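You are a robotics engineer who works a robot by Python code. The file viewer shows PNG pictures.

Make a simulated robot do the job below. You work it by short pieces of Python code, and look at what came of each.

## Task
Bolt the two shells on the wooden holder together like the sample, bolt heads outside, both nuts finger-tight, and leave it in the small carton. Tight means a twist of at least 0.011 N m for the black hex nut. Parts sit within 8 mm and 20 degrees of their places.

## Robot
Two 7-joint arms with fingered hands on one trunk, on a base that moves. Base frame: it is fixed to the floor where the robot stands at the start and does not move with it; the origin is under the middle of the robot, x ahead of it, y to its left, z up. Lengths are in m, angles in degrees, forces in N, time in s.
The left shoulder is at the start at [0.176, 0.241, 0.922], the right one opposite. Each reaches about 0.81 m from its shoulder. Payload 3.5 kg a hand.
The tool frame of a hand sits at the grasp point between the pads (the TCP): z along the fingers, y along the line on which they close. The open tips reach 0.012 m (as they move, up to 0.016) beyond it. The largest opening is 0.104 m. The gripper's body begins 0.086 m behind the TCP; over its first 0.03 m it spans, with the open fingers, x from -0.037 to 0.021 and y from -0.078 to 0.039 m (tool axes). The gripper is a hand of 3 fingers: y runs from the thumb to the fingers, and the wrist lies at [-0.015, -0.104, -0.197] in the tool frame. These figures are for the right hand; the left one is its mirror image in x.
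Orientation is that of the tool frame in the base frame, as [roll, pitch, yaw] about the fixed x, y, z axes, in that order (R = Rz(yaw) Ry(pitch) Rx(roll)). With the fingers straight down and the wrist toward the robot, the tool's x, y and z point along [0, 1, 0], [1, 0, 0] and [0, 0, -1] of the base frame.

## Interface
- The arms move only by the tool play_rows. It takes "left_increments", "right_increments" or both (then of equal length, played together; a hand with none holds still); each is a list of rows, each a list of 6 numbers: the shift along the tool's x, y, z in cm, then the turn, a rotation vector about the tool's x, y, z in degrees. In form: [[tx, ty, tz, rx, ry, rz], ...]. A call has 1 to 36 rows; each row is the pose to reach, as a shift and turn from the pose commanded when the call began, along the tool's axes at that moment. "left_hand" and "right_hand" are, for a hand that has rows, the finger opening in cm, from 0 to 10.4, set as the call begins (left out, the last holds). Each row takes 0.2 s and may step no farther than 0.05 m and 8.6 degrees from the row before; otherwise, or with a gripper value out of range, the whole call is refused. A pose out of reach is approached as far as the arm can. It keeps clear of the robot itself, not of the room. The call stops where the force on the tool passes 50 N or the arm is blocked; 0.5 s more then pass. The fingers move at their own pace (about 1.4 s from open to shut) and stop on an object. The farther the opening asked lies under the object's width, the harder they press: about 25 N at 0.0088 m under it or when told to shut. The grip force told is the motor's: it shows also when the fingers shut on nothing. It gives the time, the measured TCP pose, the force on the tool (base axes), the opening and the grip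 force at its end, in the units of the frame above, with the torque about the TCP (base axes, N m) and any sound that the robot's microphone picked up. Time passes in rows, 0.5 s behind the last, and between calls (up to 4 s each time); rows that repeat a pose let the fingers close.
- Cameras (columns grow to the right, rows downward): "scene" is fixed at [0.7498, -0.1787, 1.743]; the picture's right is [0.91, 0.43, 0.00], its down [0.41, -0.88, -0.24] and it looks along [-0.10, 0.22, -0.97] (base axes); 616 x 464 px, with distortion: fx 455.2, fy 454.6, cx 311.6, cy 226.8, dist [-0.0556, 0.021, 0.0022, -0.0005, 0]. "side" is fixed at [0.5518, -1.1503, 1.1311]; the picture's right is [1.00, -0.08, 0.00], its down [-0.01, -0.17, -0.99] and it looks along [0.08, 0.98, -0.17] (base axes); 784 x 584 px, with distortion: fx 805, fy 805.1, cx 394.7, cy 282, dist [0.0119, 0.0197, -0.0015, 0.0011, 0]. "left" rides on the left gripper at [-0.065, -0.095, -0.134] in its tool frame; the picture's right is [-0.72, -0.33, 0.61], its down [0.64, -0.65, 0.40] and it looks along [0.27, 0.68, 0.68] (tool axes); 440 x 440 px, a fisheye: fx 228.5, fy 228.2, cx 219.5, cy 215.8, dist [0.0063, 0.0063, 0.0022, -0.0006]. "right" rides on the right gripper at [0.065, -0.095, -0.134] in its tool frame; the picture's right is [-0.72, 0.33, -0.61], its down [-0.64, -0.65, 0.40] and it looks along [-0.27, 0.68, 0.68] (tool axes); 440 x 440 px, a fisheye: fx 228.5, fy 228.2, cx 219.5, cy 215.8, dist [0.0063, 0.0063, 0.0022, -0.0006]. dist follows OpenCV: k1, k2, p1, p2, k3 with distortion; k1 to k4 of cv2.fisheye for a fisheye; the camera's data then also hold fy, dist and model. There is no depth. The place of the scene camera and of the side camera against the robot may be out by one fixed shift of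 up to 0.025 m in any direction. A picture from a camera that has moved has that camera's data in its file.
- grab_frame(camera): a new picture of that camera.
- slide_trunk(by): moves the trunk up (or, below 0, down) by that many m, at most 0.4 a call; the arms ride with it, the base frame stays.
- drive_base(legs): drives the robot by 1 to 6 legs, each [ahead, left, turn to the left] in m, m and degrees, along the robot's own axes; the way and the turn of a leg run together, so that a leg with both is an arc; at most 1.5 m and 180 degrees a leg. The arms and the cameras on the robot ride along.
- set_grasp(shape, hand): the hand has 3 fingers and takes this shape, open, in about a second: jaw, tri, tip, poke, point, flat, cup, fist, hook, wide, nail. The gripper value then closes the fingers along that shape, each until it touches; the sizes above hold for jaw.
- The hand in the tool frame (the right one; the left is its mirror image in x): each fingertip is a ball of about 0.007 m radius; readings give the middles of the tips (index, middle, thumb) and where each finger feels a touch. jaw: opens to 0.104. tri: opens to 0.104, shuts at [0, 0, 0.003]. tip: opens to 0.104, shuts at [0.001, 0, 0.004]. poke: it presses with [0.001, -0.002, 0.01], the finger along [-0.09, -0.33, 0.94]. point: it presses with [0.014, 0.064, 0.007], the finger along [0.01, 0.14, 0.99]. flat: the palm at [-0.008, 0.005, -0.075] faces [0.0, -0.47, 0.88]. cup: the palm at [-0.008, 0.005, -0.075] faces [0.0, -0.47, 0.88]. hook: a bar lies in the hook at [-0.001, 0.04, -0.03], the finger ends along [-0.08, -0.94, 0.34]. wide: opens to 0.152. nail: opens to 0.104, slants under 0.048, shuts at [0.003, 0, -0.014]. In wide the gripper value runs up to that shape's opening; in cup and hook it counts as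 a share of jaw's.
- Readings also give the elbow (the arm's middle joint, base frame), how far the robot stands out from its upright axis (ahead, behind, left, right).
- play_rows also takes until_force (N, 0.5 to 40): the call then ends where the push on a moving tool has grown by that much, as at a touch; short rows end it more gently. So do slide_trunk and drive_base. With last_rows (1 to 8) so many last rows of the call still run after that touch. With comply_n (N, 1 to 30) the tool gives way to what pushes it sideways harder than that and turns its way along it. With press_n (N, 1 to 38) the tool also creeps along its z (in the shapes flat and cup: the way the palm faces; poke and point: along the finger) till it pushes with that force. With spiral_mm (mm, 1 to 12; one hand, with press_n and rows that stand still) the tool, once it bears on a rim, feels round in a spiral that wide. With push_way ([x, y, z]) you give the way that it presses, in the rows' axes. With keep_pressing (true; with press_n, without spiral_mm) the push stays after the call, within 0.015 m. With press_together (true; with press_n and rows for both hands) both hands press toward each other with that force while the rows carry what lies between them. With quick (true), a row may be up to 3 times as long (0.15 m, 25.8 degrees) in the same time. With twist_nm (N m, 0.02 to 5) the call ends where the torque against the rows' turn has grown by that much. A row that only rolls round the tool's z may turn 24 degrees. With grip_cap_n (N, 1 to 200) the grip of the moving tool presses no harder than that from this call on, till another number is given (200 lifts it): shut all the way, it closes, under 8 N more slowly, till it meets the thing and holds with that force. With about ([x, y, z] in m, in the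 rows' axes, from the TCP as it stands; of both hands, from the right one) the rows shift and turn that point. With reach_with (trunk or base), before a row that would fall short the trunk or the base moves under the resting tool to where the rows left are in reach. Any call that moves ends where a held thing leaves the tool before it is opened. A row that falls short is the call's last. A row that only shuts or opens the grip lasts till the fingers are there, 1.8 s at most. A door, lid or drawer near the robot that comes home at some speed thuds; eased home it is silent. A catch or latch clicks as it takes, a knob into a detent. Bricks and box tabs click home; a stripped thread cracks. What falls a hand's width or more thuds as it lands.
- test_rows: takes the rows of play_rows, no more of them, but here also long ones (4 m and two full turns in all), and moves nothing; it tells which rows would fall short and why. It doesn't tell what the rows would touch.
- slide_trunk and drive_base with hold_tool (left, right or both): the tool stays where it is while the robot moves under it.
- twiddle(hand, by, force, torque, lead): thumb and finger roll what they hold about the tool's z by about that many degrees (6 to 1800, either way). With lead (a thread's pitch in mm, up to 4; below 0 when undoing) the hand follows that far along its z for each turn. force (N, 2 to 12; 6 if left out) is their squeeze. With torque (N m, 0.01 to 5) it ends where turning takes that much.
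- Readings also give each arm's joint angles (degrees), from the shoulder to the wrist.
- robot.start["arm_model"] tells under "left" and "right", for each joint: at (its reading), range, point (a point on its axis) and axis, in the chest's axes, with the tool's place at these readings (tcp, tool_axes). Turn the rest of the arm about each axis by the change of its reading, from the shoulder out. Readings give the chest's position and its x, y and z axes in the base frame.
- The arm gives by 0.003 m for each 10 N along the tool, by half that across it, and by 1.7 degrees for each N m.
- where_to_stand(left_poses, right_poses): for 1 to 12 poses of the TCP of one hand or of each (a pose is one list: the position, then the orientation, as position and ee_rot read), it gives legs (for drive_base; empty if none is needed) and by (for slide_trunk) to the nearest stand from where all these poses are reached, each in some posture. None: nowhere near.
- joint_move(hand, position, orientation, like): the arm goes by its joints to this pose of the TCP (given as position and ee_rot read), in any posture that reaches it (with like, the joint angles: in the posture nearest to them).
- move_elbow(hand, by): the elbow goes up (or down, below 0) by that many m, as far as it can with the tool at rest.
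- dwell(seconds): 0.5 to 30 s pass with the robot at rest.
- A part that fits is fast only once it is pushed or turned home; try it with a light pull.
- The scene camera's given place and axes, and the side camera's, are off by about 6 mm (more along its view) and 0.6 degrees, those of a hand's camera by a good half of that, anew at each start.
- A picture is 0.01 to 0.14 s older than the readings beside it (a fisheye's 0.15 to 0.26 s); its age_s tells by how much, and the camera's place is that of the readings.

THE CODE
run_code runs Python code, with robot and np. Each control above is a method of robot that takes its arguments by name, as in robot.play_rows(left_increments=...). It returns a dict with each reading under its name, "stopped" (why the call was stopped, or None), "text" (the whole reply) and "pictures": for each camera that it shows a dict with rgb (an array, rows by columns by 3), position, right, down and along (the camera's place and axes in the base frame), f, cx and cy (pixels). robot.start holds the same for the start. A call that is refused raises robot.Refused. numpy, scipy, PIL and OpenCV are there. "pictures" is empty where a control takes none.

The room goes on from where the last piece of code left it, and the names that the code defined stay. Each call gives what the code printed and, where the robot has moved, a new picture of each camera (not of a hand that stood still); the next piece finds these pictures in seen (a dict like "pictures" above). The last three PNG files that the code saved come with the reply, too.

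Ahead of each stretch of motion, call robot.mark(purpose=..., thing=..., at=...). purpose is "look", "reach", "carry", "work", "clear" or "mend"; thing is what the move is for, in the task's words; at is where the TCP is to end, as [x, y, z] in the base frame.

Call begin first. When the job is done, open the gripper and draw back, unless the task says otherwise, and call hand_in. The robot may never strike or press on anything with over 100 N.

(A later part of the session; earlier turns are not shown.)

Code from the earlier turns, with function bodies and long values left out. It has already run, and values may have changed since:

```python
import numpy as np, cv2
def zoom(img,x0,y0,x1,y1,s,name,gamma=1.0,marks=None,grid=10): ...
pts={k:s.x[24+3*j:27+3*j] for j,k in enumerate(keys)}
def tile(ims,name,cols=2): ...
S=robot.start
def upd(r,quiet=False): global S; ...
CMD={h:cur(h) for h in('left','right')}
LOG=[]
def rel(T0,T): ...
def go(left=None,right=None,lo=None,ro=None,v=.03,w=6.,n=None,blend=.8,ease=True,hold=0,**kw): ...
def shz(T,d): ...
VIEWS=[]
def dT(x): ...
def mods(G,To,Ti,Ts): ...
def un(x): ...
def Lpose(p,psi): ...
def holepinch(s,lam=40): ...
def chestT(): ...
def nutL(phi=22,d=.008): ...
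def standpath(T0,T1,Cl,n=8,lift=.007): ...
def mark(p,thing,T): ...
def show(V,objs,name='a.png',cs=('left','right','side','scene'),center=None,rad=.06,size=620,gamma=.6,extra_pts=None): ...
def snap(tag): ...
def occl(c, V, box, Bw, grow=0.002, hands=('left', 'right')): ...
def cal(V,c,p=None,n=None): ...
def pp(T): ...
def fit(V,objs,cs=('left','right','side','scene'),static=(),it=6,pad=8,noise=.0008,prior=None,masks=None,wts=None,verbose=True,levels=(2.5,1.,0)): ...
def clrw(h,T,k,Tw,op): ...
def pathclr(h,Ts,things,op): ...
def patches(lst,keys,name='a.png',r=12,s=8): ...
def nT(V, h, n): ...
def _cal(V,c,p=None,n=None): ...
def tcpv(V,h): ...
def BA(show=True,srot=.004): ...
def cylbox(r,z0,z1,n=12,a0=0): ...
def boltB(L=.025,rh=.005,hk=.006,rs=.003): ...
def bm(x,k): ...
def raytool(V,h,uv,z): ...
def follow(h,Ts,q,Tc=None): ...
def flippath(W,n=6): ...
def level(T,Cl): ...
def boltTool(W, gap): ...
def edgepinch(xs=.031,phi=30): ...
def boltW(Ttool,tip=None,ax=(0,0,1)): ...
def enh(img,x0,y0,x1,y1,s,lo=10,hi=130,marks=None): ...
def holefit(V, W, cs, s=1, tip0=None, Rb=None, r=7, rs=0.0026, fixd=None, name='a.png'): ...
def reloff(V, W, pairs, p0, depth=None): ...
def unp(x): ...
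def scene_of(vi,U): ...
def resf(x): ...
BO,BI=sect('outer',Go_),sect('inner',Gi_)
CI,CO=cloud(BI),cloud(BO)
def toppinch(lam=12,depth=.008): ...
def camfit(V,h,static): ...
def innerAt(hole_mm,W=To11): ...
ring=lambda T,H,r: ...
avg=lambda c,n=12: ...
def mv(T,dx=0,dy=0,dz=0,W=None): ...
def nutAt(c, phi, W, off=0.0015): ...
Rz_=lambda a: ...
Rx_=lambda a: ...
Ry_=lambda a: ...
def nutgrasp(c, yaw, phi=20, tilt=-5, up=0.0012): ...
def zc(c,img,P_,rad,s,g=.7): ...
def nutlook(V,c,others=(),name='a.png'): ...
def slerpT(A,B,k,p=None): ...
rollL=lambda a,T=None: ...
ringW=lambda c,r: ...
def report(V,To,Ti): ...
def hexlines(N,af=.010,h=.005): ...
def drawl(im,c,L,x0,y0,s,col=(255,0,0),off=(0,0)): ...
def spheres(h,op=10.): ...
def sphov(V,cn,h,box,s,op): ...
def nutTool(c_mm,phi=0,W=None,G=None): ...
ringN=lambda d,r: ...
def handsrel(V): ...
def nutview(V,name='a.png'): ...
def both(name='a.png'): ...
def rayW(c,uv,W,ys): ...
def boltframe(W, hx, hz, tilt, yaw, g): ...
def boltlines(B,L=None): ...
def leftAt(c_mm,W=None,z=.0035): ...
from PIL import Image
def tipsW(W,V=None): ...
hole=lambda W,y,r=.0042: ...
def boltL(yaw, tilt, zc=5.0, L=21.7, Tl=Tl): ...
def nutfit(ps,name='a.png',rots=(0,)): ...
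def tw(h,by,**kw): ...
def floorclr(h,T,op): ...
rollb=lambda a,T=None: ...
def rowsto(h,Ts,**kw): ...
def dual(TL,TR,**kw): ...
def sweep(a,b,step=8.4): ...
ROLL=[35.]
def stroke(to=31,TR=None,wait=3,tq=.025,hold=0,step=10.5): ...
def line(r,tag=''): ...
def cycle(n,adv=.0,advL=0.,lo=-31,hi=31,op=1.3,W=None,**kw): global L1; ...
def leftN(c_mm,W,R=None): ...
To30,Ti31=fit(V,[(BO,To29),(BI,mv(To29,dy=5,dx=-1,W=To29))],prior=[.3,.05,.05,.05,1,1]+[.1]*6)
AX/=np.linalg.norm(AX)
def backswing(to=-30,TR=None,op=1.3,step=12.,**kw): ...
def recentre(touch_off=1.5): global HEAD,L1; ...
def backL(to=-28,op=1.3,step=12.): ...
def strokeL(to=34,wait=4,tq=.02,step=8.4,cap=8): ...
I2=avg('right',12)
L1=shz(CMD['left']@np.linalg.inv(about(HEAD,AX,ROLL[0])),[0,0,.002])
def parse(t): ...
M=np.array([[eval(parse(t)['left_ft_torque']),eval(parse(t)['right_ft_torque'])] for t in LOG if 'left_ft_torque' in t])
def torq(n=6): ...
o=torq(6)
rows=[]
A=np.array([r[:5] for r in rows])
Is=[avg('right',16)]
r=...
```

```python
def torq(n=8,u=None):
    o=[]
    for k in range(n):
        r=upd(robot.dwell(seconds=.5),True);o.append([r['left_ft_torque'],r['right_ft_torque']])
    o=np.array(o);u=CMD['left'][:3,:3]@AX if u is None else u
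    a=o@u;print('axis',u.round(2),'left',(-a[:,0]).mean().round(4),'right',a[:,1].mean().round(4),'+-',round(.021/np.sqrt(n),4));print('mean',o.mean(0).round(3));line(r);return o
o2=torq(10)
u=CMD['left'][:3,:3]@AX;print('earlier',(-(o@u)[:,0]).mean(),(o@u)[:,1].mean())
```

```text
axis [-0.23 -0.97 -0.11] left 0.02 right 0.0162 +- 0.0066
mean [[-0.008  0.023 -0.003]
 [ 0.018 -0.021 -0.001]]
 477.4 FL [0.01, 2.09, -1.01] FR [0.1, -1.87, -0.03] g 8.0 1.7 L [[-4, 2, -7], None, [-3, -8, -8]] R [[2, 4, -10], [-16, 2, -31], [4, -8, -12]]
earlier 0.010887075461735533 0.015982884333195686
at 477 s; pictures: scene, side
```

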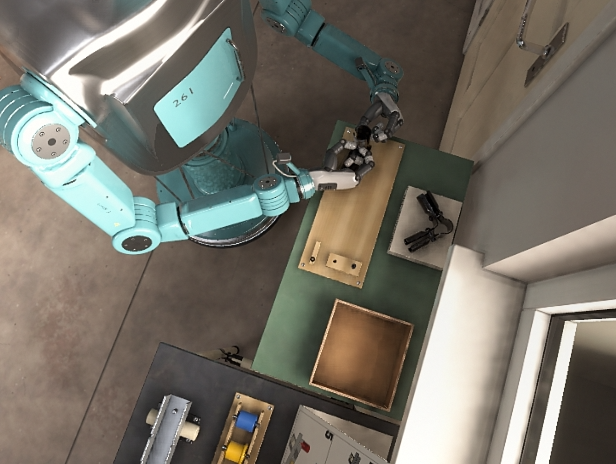

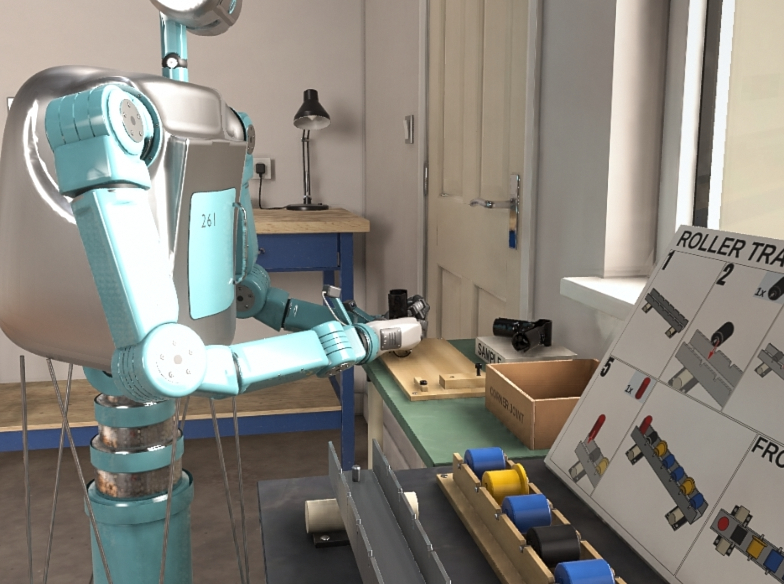

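```python
L1=mv(L1,dx=-.5,W=To30)
A=[34]+sweep(34,-8,10);TL=[CMD['left'].copy()]+[rollb(a) for a in A[1:]]
r=dual(TL,[CMD['right']]*len(TL),left_hand=1.3,right_hand=0,grip_cap_n=9,quick=True);ROLL[0]=-8;line(r);Is=[avg('right',16)]
r=rowsto('left',[rollb(-8)]*3+[rollb(a) for a in(-5,0,5,10,15,20,20,20)],left_hand=0,grip_cap_n=14,twist_nm=.035);line(r);Is.append(avg('right',16));print(rel(L1,CMD['left']))
o3=torq(6)
tile([enh(i,200,238,230,268,18,0,90) for i in Is],'a.png',2)
```

```text
480.0 FL [-0.1, 0.7, -0.5] FR [-0.3, -0.7, -0.8] g 0.2 4.0 L None R [[3, 3, -10], None, [3, -7, -10]]
t 483.2
  + left_mean force : [0.64, 2.89, -0.48]
  + left_touch : [[-0.0042, 0.0031, -0.0082], None, [-0.0026, -0.0061, -0.0079]]
  + right_mean force : [-0.78, -3.24, -0.1]
  + right_touch : [[0.0038, 0.0034, -0.0081], None, [0.0038, -0.0088, -0.0088]]
  + left joints allow a turn about the tool's z of : [70.0, -210.0]
 483.2 FL [0.64, 2.89, -0.48] FR [-0.78, -3.24, -0.1] g 14.3 8.9 L [[-4, 3, -8], None, [-3, -6, -8]] R [[4, 3, -8], None, [4, -9, -9]]
[-0.07749800352848668, 0.07283922831151646, 0.013805596494220751, 2.172382273947583, -1.4469556045825642, 19.828945376247454]
axis [-0.23 -0.97 -0.11] left 0.014 right 0.0107 +- 0.0086
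mean [[ 0.005  0.017 -0.03 ]
 [ 0.037 -0.023  0.03 ]]
 486.4 FL [0.76, 3.28, -0.25] FR [-0.87, -3.14, 0.08] g 13.9 9.3 L [[-2, 3, -8], None, [-4, -6, -8]] R [[3, 3, -8], None, [6, -8, -8]]
at 486 s; pictures: scene, left, side, a.png
```

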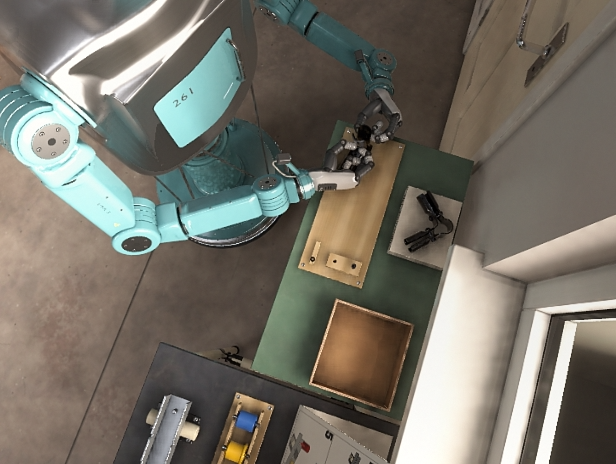

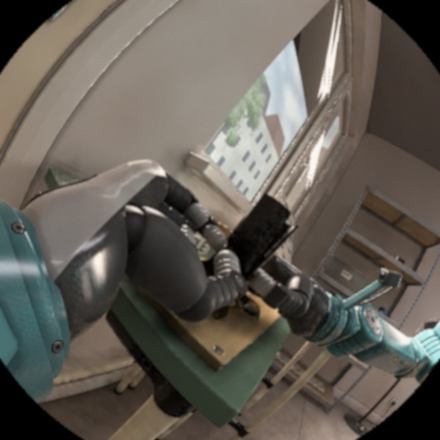

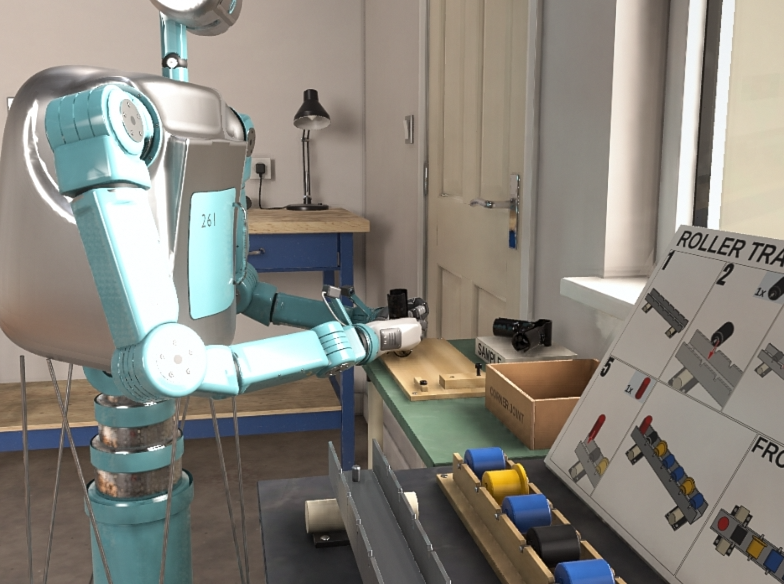

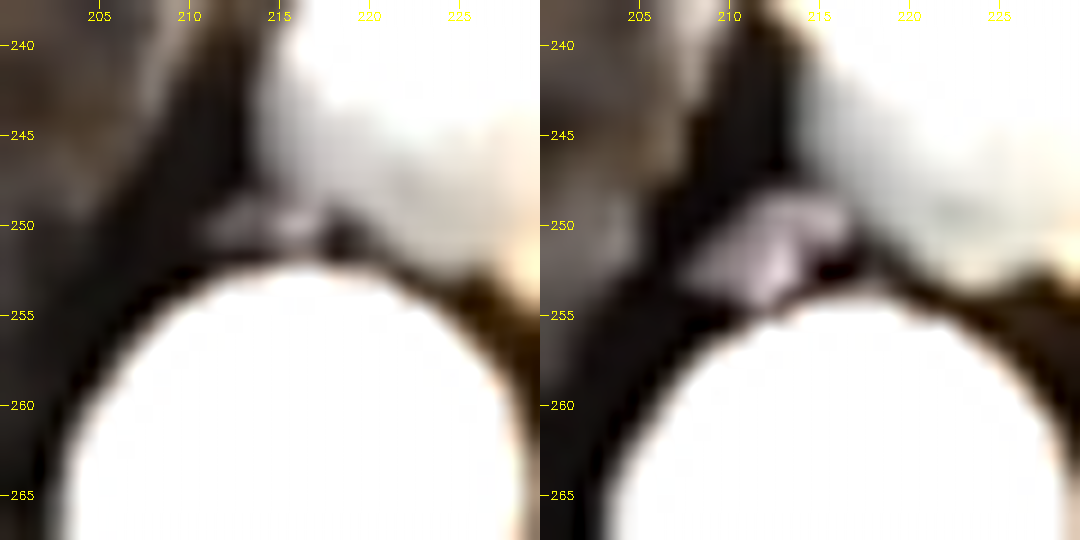

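```python
r=backswing(-26,shz(CMD['right'],[.0003,-.0003,0]),1.25,step=12);I1=avg('right',12)
r=stroke(33,wait=4,step=8.4,tq=.03,hold=1);I2=avg('right',12)
tile([enh(i,200,238,230,268,18,0,90) for i in(I1,I2)],'a.png',2)
both('b.png')
```

```text
Traceback (most recent call last):
  File "code198", line 2, in <module>
    r=backswing(-26,shz(CMD['right'],[.0003,-.0003,0]),1.25,step=12);I1=avg('right',12)
  File "code186", line 5, in backswing
    r=dual(TL,[TR]*len(TL),right_hand=op,quick=step>8.5,**kw);ROLL[0]=to;line(r,'back');return r
  File "code156", line 3, in dual
    r=upd(robot.play_rows(left_increments=[rel(CMD['left'],T) for T in TL],right_increments=[rel(CMD['right'],T) for T in TR],**kw),True);LOG.append(r['text'])
          ~~~~~~~~~~~~~~~^^^^^^^^^^^^^^^^^^^^^^^^^^^^^^^^^^^^^^^^^^^^^^^^^^^^^^^^^^^^^^^^^^^^^^^^^^^^^^^^^^^^^^^^^^^^^^^^^^^^^^^^^^
Refused: row 1 steps farther than a row can; nothing moved
at 486 s; pictures: scene, side
```

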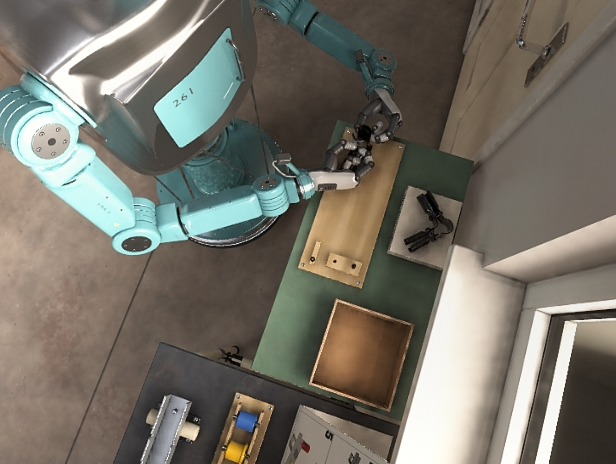

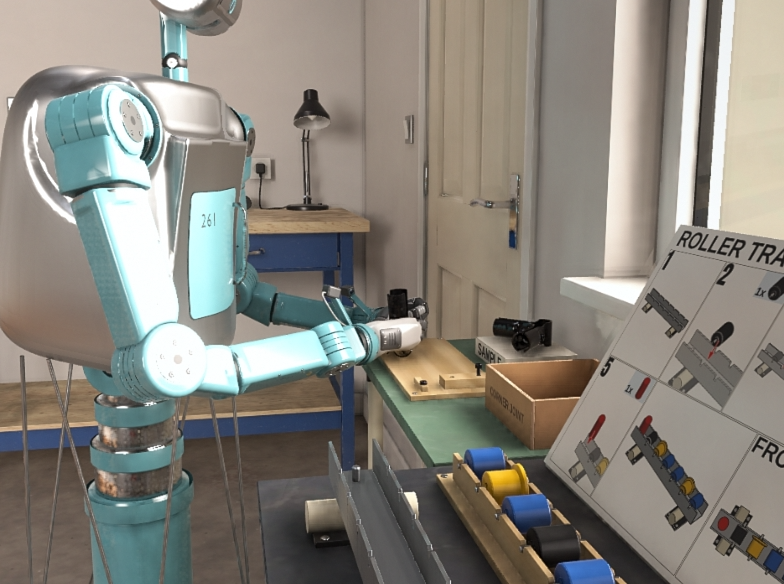

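```python
ROLL[0]=20;print(np.round(rel(rollb(20),CMD['left']),3))
r=backswing(-26,shz(CMD['right'],[.0003,-.0003,0]),1.25,step=12);I1=avg('right',12)
r=stroke(33,wait=4,step=8.4,tq=.03,hold=1);I2=avg('right',12)
tile([enh(i,200,238,230,268,18,0,90) for i in(I1,I2)],'a.png',2)
both('b.png')
```

```text
[ 0. -0.  0. -0.  0. -0.]
back 488.6 FL [0.4, 0.4, -0.4] FR [-0.3, -0.7, -0.1] g 13.8 0.2 L [[-3, 4, -7], None, [-4, -7, -8]] R [[7, 9, -7], None, None]
fwd 33 491.6 FL [0.3, 2.1, -0.6] FR [0.0, -3.9, -0.1] g 14.2 4.9 L [[-6, 3, -8], None, [-5, -6, -8]] R [[2, 4, -8], None, [4, -6, -12]]
at 492 s; pictures: scene, left, side, a.png, b.png
```

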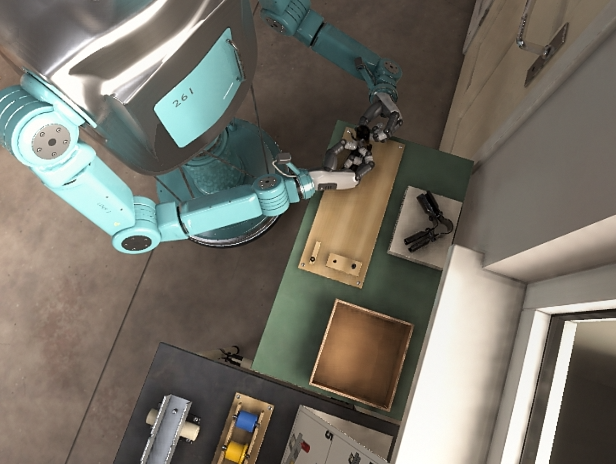

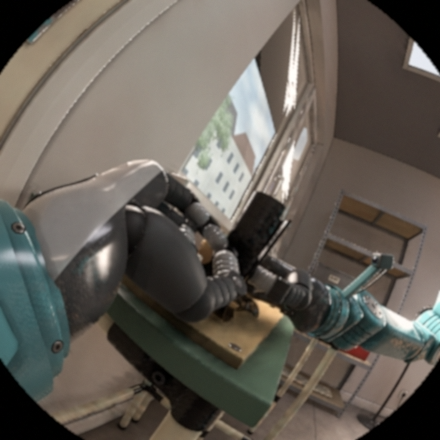

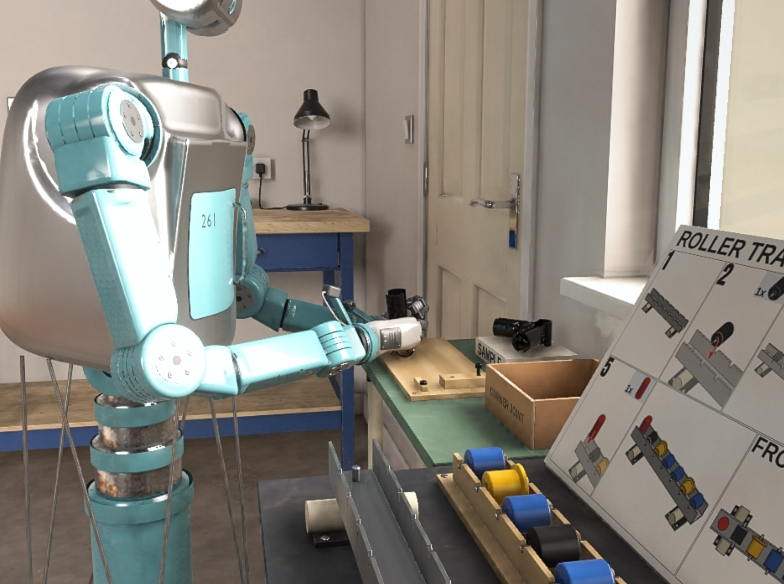

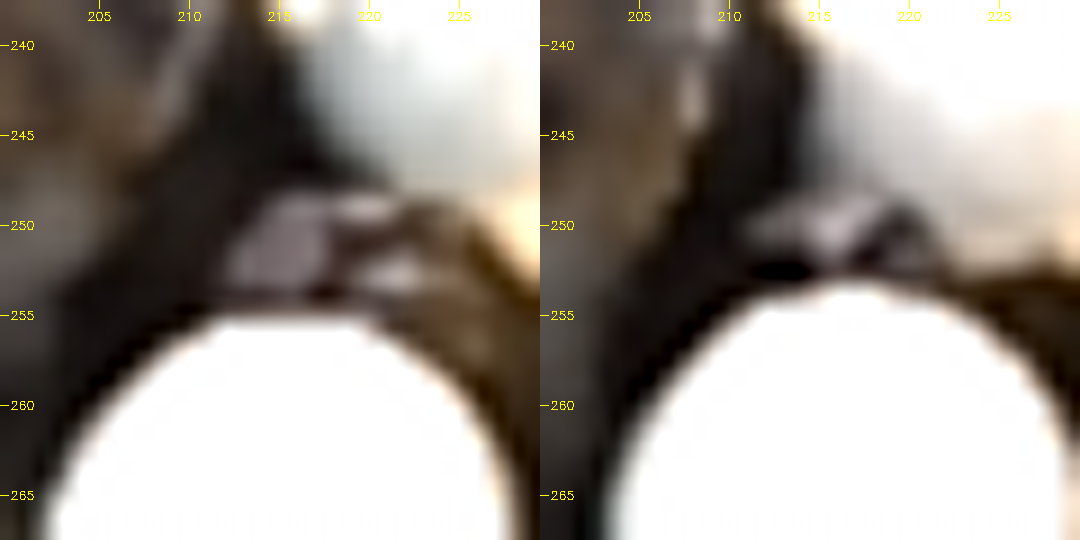

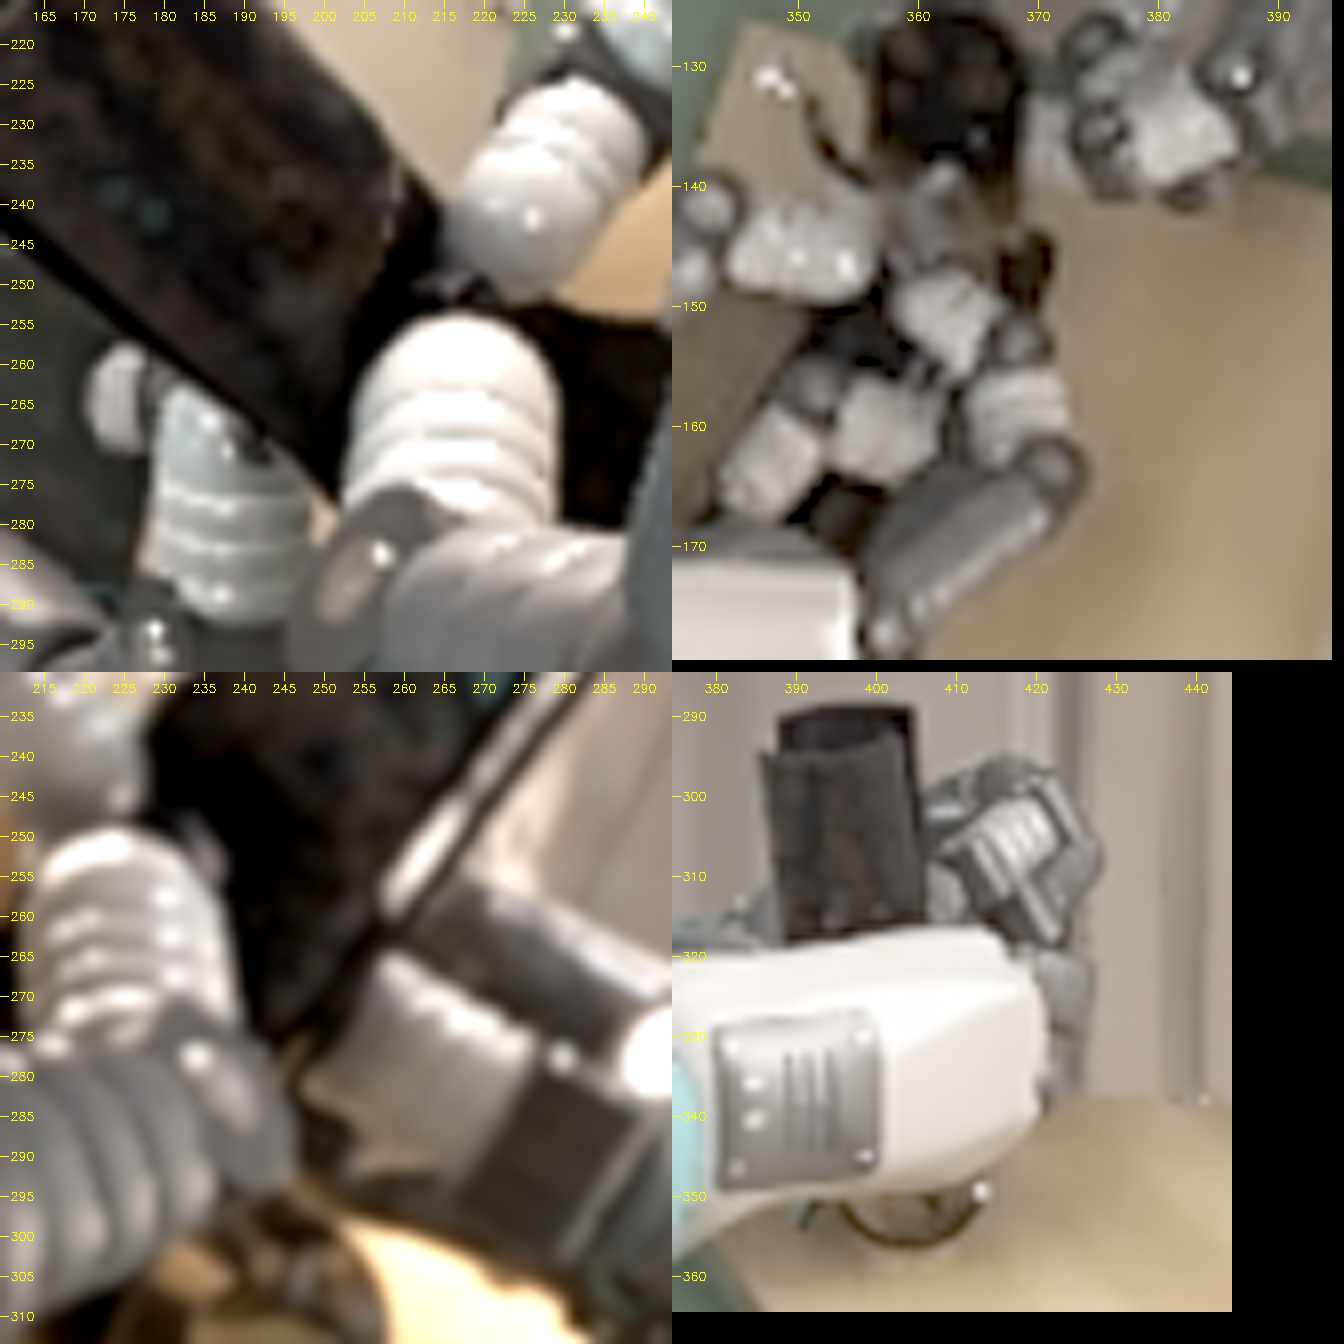

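```python
for t in LOG[:22]:
    d=parse(t)
    print(d['t'],'L',d['left_position'],d['left_ee_rot'],d['left_opening'],'| R',d['right_position'],d['right_ee_rot'],d['right_opening'],d['robot x, y, heading'])
print(pts)
```

```text
11.6 L [0.6623, 0.0936, 0.8697] [-180.0, -0.2, 44.3] 0.0132 | R [0.6635, -0.1143, 0.897] [179.9, 22.0, 149.9] 0.0213 [0.2152, 0.16, -11.8]
14.6 L [0.6852, 0.0978, 0.8064] [179.7, 27.6, -1.2] 0.0132 | R [0.6638, -0.1144, 0.897] [179.7, 21.9, 149.8] 0.0213 [0.2153, 0.16, -11.8]
15.7 L [0.6851, 0.0982, 0.8061] [179.8, 27.6, -1.1] 0.0002 | R [0.6637, -0.1142, 0.897] [179.7, 21.9, 149.8] 0.0213 [0.2153, 0.16, -11.8]
16.5 L [0.6852, 0.0981, 0.8066] [179.8, 27.6, -1.2] 0.0001 | R [0.6638, -0.1143, 0.897] [179.7, 21.9, 149.8] 0.0213 [0.2153, 0.16, -11.8]
21.0 L [0.6778, 0.1064, 0.8233] [147.1, -59.1, 20.6] 0.0001 | R [0.6638, -0.1143, 0.897] [179.7, 21.9, 149.8] 0.0213 [0.2153, 0.16, -11.8]
22.8 L [0.6763, 0.1067, 0.8151] [147.1, -59.1, 20.6] 0.0001 | R [0.6637, -0.1142, 0.897] [179.7, 21.9, 149.8] 0.0213 [0.2153, 0.16, -11.8]
23.6 L [0.677, 0.0978, 0.8162] [147.2, -59.2, 20.6] 0.0001 | R [0.6637, -0.1142, 0.8971] [179.7, 21.9, 149.8] 0.0213 [0.2153, 0.16, -11.8]
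25.2 L [0.6768, 0.0976, 0.8162] [147.1, -59.1, 20.6] 0.0166 | R [0.6637, -0.1143, 0.897] [179.7, 21.9, 149.8] 0.0213 [0.2153, 0.16, -11.8]
30.5 L [0.6773, 0.237, 0.8092] [-175.4, 32.1, 11.3] 0.0142 | R [0.6638, -0.1143, 0.8971] [179.7, 21.9, 149.8] 0.0213 [0.2153, 0.16, -11.8]
31.0 L [0.6816, 0.2377, 0.808] [-175.5, 32.1, 11.2] 0.0142 | R [0.6637, -0.1144, 0.897] [179.7, 21.9, 149.8] 0.0213 [0.2153, 0.16, -11.8]
32.5 L [0.6815, 0.238, 0.8078] [-175.3, 32.1, 11.2] 0.0028 | R [0.6637, -0.1142, 0.897] [179.7, 21.9, 149.8] 0.0213 [0.2153, 0.16, -11.8]
33.2 L [0.6818, 0.2379, 0.8081] [-175.5, 32.1, 11.2] 0.0002 | R [0.6637, -0.1142, 0.897] [179.7, 21.9, 149.8] 0.0213 [0.2153, 0.16, -11.8]
37.7 L [0.6727, 0.2294, 0.8424] [176.0, -62.4, -4.7] 0.0003 | R [0.6638, -0.1143, 0.897] [179.7, 21.9, 149.8] 0.0213 [0.2153, 0.16, -11.8]
38.8 L [0.6737, 0.2279, 0.838] [169.9, -57.0, 0.8] 0.0004 | R [0.6638, -0.1142, 0.897] [179.7, 21.9, 149.8] 0.0213 [0.2153, 0.16, -11.8]
40.3 L [0.6758, 0.228, 0.8365] [169.7, -57.0, 0.9] 0.0 | R [0.6637, -0.1142, 0.897] [179.7, 21.9, 149.8] 0.0213 [0.2153, 0.16, -11.8]
41.8 L [0.6758, 0.2279, 0.8365] [169.7, -57.0, 0.8] 0.0193 | R [0.6637, -0.1143, 0.897] [179.7, 21.9, 149.8] 0.0213 [0.2153, 0.16, -11.8]
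46.7 L [0.713, -0.0302, 0.8204] [179.9, 0.2, 44.9] 0.0194 | R [0.6638, -0.1143, 0.897] [179.7, 21.9, 149.8] 0.0213 [0.2153, 0.16, -11.8]
47.2 L [0.7144, -0.0289, 0.8193] [179.8, 0.2, 45.0] 0.0194 | R [0.6637, -0.1143, 0.897] [179.7, 21.9, 149.8] 0.0213 [0.2153, 0.16, -11.8]
49.4 L [0.7146, -0.029, 0.8193] [179.8, 0.2, 45.0] 0.0064 | R [0.6638, -0.1143, 0.897] [179.7, 21.9, 149.8] 0.0213 [0.2153, 0.16, -11.8]
50.8 L [0.7153, -0.0286, 0.8556] [179.8, 0.1, 45.0] 0.0064 | R [0.6637, -0.1142, 0.8971] [179.7, 21.9, 149.8] 0.0213 [0.2153, 0.16, -11.8]
55.3 L [0.6802, 0.2652, 0.8323] [-67.4, 89.7, -163.9] 0.0065 | R [0.6637, -0.1142, 0.8971] [179.7, 21.9, 149.8] 0.0213 [0.2153, 0.16, -11.8]
61.5 L [0.6803, 0.2541, 0.8311] [-84.6, 89.7, 179.0] 0.0065 | R [0.6722, 0.0326, 0.8835] [179.7, -60.1, 83.8] 0.0213 [0.2153, 0.16, -11.8]
{'sNL': array([0.61859341, 0.25739094, 0.78778784]), 'sFL': array([0.73903478, 0.2723266 , 0.78833612]), 'sNR': array([ 0.65792414, -0.06116324,  0.78815853]), 'sFR': array([ 0.77943953, -0.04625531,  0.78819351]), 'b1': array([ 0.71489291, -0.02786489,  0.8154    ]), 'b2': array([ 0.75487766, -0.02279489,  0.8154    ]), 'n1': array([ 0.66782921, -0.01340247,  0.79845522]), 'n2': array([ 0.67142605, -0.04343526,  0.79840591]), 'cNR': array([ 0.65056445, -0.07131812,  0.78683126]), 'cNL': array([0.6078159 , 0.26453636, 0.78672043]), 'pNL': array([0.79031678, 0.18658853, 0.80858891]), 'pNR': array([0.808028  , 0.03925899, 0.8089407 ]), 'oA': array([0.67774251, 0.23885996, 0.80610683]), 'oB': array([0.64675939, 0.19676152, 0.8048995 ]), 'iA': array([0.68209962, 0.0945914 , 0.80336154]), 'iB': array([0.66128076, 0.07543388, 0.80350516]), 'cFL': array([0.74647401, 0.2822731 , 0.78690502]), 'cFR': array([ 0.79017715, -0.05377919,  0.78680084]), 'tNL': array([0.585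, 0.275, 0.778]), 'iS': array([0.67981982, 0.09711015, 0.81308729])}
at 492 s; pictures: none, as the robot has not moved
```

```python
TL=[CMD['left']]*2+[shz(rollb(a),[0,0,-z]) for a,z in((32,.002),(27,.007),(20,.014),(13,.022),(6,.030),(1,.036),(0,.038))]
TR=[CMD['right']]*2+[shz(CMD['right'],[x,0,-z]) for x,z in((.0005,.001),(.002,.004),(.005,.008),(.009,.013),(.014,.018),(.018,.021),(.02,.022))]
mark('clear','shells',TL[-1])
r=dual(TL,TR,left_hand=1.5,right_hand=1.3);line(r)
V=snap('released 1')
Image.fromarray(np.hstack([avg('left',10)[190:370,170:350],avg('right',10)[170:350,130:310]]).astype(np.uint8)).resize((1600,800),Image.BICUBIC).point(lambda v:255*(v/255)**.55).save('b.png')
```

```text
494.7 FL [1.1, 0.7, -0.8] FR [-0.2, 0.8, -0.4] g 0.0 0.1 L None R None
released 1 83 left cam-cmd [-2.2 -0.4  0.1] read-cmd [-1.  -1.8 -0.4] rot [ 0.   0.1 -0.1]
released 1 83 right cam-cmd [-2.8 -1.3  3.5] read-cmd [-2.1 -2.5  3.1] rot [0.1 0.3 0.1]
at 495 s; pictures: scene, right, left, side, b.png
```

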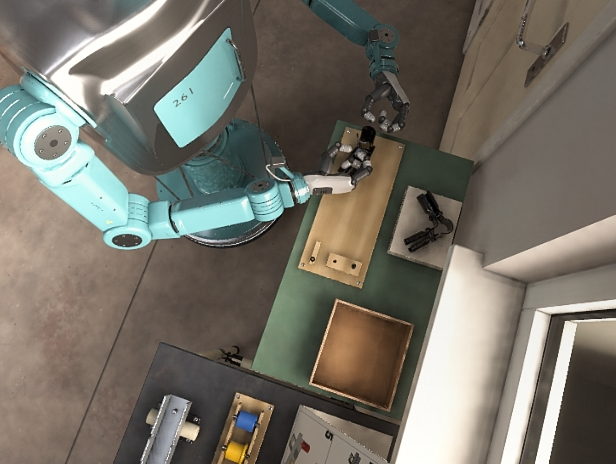

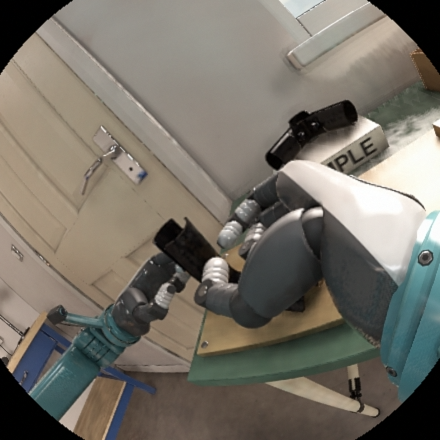

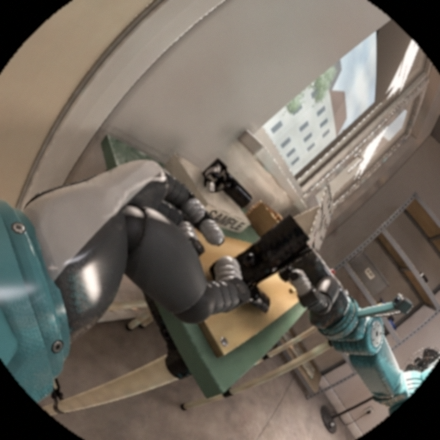

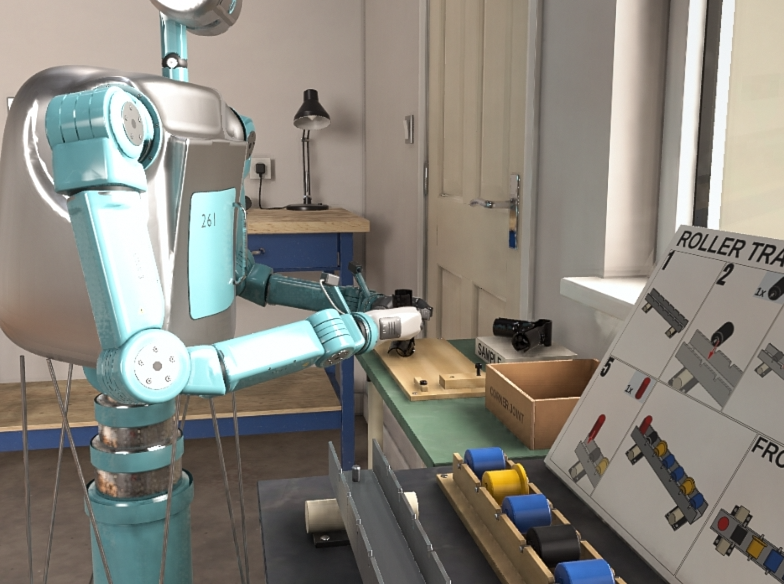

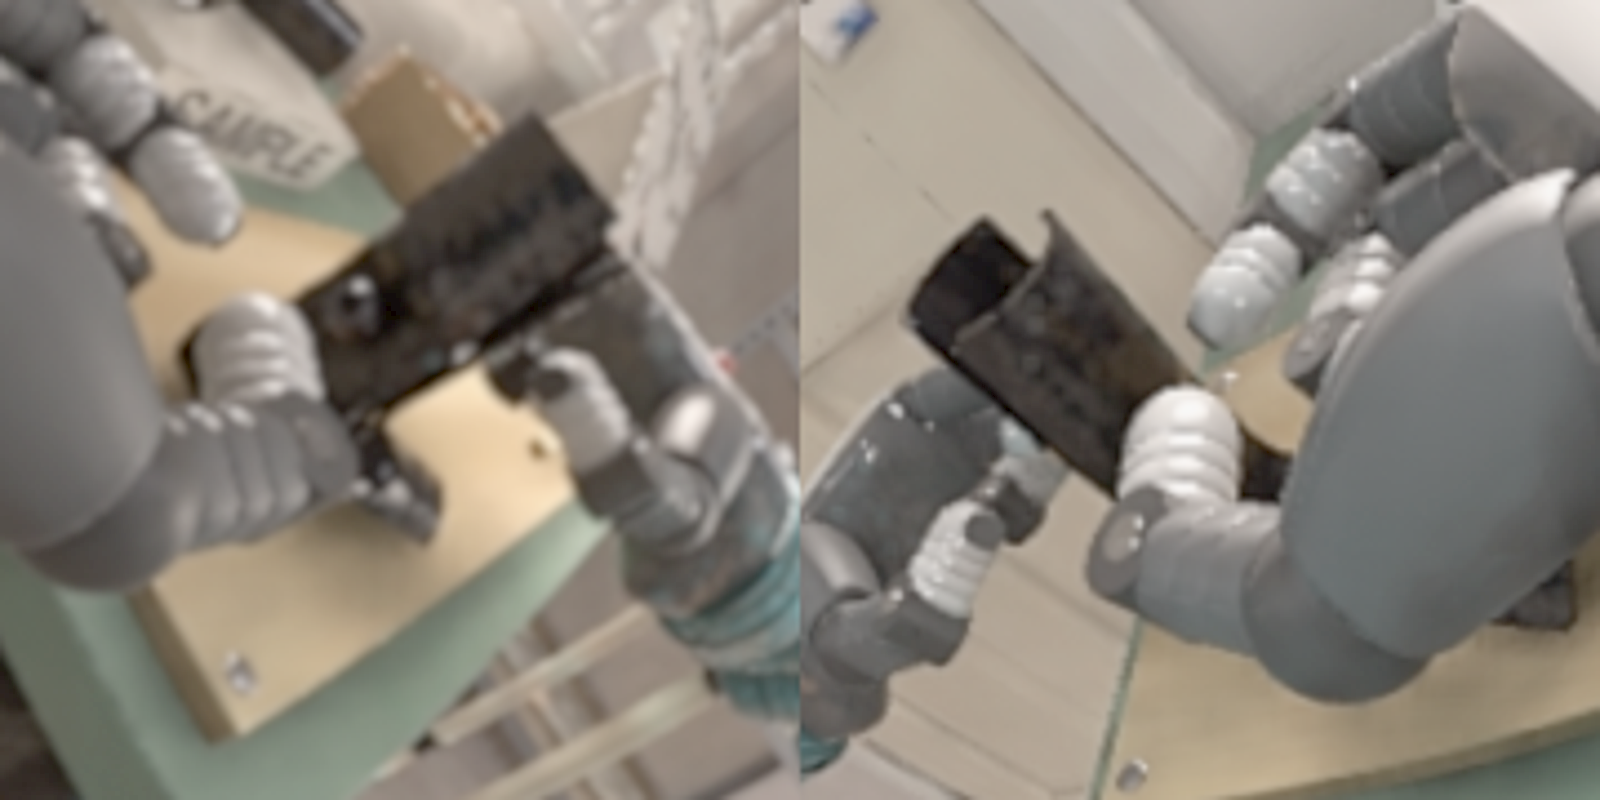

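```python
import inspect
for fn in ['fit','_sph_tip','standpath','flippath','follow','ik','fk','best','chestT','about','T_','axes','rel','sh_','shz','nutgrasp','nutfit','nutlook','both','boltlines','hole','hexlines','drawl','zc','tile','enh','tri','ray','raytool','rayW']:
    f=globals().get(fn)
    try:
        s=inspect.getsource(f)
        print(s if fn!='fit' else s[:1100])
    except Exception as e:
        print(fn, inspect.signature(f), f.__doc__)
print({k:v for k,v in S.items() if k not in('text','pictures')})
print(BO.shape,BI.shape,CO.shape,CO.min(0),CO.max(0),CI.min(0),CI.max(0))
```

```text
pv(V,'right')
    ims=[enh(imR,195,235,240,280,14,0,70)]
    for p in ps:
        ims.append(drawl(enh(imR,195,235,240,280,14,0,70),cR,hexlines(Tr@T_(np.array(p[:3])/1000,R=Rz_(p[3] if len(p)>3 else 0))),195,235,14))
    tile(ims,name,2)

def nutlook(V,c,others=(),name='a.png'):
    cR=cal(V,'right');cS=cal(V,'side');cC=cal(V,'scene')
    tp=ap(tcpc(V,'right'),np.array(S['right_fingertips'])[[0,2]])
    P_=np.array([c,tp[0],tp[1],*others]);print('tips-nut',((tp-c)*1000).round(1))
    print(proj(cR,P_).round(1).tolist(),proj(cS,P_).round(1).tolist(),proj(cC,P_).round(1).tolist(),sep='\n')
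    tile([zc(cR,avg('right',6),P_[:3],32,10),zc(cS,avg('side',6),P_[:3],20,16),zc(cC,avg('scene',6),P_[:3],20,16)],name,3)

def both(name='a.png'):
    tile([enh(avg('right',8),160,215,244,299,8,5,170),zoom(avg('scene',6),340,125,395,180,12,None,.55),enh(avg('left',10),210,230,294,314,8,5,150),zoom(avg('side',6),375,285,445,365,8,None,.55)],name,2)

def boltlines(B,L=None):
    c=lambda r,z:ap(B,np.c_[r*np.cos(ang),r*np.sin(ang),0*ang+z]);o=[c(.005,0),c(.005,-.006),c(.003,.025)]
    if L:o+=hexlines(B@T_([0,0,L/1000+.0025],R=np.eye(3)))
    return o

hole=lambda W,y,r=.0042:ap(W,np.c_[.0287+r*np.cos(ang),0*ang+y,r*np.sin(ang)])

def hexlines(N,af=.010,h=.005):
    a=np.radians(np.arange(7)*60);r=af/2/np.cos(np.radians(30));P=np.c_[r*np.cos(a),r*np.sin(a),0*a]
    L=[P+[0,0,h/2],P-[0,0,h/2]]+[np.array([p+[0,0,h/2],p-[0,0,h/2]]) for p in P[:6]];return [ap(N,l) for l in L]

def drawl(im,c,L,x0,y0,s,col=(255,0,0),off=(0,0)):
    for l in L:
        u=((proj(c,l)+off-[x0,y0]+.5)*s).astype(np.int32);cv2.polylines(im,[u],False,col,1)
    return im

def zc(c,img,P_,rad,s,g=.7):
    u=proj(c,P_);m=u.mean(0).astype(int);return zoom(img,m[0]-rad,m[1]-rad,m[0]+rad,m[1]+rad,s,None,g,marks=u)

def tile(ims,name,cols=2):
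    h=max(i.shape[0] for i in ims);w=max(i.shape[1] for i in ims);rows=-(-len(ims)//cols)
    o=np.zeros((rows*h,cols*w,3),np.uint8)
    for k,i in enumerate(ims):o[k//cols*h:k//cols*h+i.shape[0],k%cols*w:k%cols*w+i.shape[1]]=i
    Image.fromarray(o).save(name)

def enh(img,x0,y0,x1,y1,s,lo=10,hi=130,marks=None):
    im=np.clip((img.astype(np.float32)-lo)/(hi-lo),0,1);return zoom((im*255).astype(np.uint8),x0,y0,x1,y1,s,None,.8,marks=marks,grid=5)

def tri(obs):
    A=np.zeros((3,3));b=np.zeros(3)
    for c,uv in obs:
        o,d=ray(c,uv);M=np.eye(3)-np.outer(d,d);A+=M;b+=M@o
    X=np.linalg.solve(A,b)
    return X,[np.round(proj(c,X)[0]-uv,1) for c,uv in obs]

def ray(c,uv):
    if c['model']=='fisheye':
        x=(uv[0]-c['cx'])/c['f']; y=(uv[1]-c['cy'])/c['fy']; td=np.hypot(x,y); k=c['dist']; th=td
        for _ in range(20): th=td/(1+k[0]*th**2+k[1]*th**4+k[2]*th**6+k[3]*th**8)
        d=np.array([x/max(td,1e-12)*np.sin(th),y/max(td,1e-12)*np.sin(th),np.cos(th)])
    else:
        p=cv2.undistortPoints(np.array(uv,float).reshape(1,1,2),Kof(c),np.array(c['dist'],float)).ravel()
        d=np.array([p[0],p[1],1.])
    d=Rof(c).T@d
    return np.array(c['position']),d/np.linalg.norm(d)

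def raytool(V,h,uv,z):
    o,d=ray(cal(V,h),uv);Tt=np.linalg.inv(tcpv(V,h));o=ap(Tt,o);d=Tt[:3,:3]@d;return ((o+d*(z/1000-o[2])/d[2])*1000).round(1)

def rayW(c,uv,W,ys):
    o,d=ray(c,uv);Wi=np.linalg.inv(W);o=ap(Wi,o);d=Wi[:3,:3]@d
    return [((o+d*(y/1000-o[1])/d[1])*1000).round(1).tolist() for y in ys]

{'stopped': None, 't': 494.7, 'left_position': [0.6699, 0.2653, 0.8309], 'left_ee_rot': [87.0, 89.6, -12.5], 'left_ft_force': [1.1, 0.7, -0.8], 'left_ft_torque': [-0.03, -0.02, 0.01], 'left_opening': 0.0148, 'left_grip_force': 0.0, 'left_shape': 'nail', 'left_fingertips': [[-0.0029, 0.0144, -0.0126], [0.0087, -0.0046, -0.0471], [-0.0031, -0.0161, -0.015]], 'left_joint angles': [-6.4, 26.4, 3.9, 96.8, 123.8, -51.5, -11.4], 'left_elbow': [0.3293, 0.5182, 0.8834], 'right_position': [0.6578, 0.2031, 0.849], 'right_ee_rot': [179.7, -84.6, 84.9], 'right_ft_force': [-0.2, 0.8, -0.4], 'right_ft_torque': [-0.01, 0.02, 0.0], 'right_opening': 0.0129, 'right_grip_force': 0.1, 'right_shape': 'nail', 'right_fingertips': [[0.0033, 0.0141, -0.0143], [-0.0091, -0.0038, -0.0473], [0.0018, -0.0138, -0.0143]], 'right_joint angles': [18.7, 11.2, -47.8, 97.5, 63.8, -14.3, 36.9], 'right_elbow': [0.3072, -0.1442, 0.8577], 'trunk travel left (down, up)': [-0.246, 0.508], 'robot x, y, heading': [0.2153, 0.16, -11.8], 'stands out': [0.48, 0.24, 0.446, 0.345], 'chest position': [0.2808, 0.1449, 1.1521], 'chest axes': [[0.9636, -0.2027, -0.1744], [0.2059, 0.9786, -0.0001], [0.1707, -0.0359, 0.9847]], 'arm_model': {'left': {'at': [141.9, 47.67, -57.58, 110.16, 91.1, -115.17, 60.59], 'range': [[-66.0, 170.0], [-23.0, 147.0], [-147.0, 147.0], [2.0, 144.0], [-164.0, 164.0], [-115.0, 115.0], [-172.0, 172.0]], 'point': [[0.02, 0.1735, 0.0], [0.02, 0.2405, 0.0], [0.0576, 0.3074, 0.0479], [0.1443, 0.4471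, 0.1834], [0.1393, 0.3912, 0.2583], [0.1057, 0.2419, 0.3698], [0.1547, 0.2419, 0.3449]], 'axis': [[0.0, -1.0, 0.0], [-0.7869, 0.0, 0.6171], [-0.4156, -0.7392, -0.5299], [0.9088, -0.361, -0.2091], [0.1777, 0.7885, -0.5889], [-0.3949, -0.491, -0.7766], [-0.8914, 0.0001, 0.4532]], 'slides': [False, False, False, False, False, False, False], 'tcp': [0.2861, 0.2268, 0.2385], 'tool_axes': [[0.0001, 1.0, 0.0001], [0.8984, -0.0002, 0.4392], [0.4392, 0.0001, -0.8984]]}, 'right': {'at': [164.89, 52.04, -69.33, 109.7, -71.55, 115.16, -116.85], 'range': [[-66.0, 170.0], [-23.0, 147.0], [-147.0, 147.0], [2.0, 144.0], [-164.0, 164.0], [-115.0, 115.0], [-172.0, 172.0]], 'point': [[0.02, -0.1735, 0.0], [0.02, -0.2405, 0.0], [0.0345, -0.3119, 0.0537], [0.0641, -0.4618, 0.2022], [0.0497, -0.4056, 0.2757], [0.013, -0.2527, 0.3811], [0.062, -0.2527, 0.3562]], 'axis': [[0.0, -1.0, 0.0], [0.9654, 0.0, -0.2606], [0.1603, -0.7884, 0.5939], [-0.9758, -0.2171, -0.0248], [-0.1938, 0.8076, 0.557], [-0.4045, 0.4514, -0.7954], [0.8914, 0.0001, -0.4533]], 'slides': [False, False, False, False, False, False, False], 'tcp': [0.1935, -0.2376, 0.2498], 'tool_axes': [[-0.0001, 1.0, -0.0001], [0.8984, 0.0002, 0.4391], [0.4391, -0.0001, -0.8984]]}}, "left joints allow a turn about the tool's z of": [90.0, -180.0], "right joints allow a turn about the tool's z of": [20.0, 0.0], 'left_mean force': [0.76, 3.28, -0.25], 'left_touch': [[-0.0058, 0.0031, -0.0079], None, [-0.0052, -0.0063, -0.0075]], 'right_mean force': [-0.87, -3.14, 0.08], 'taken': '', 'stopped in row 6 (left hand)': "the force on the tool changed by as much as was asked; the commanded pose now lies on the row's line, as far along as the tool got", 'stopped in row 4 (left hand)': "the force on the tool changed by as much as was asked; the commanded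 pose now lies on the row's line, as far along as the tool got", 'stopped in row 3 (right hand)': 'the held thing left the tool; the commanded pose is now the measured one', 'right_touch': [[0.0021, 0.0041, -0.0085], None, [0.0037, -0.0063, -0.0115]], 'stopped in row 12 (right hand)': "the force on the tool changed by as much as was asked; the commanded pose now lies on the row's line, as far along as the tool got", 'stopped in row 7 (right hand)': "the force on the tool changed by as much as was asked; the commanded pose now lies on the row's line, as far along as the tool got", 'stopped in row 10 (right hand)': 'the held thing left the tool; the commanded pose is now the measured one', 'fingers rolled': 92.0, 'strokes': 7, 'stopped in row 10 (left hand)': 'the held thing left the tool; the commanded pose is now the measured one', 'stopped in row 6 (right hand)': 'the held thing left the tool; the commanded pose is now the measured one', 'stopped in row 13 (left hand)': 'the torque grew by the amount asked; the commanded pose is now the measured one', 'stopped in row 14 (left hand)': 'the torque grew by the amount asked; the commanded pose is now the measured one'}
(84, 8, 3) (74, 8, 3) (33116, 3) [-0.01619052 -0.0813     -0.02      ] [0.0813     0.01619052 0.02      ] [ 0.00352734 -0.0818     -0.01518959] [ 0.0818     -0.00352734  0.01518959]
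at 495 s; pictures: none, as the robot has not moved
```

```python
V=VIEWS[83]
Image.fromarray(avg('scene',6).astype(np.uint8)).resize((1232,928),Image.BICUBIC).save('s1.png')
tile([zoom(avg('scene',6),325,115,415,205,7,None,.55),zoom(avg('side',6),360,270,460,370,6,None,.55),zoom(avg('left',6),0,0,440,440,1.45,None,.6,grid=0),zoom(avg('right',6),0,0,440,440,1.45,None,.6,grid=0)],'a.png',2)
```

```text
at 495 s; pictures: s1.png, a.png
```

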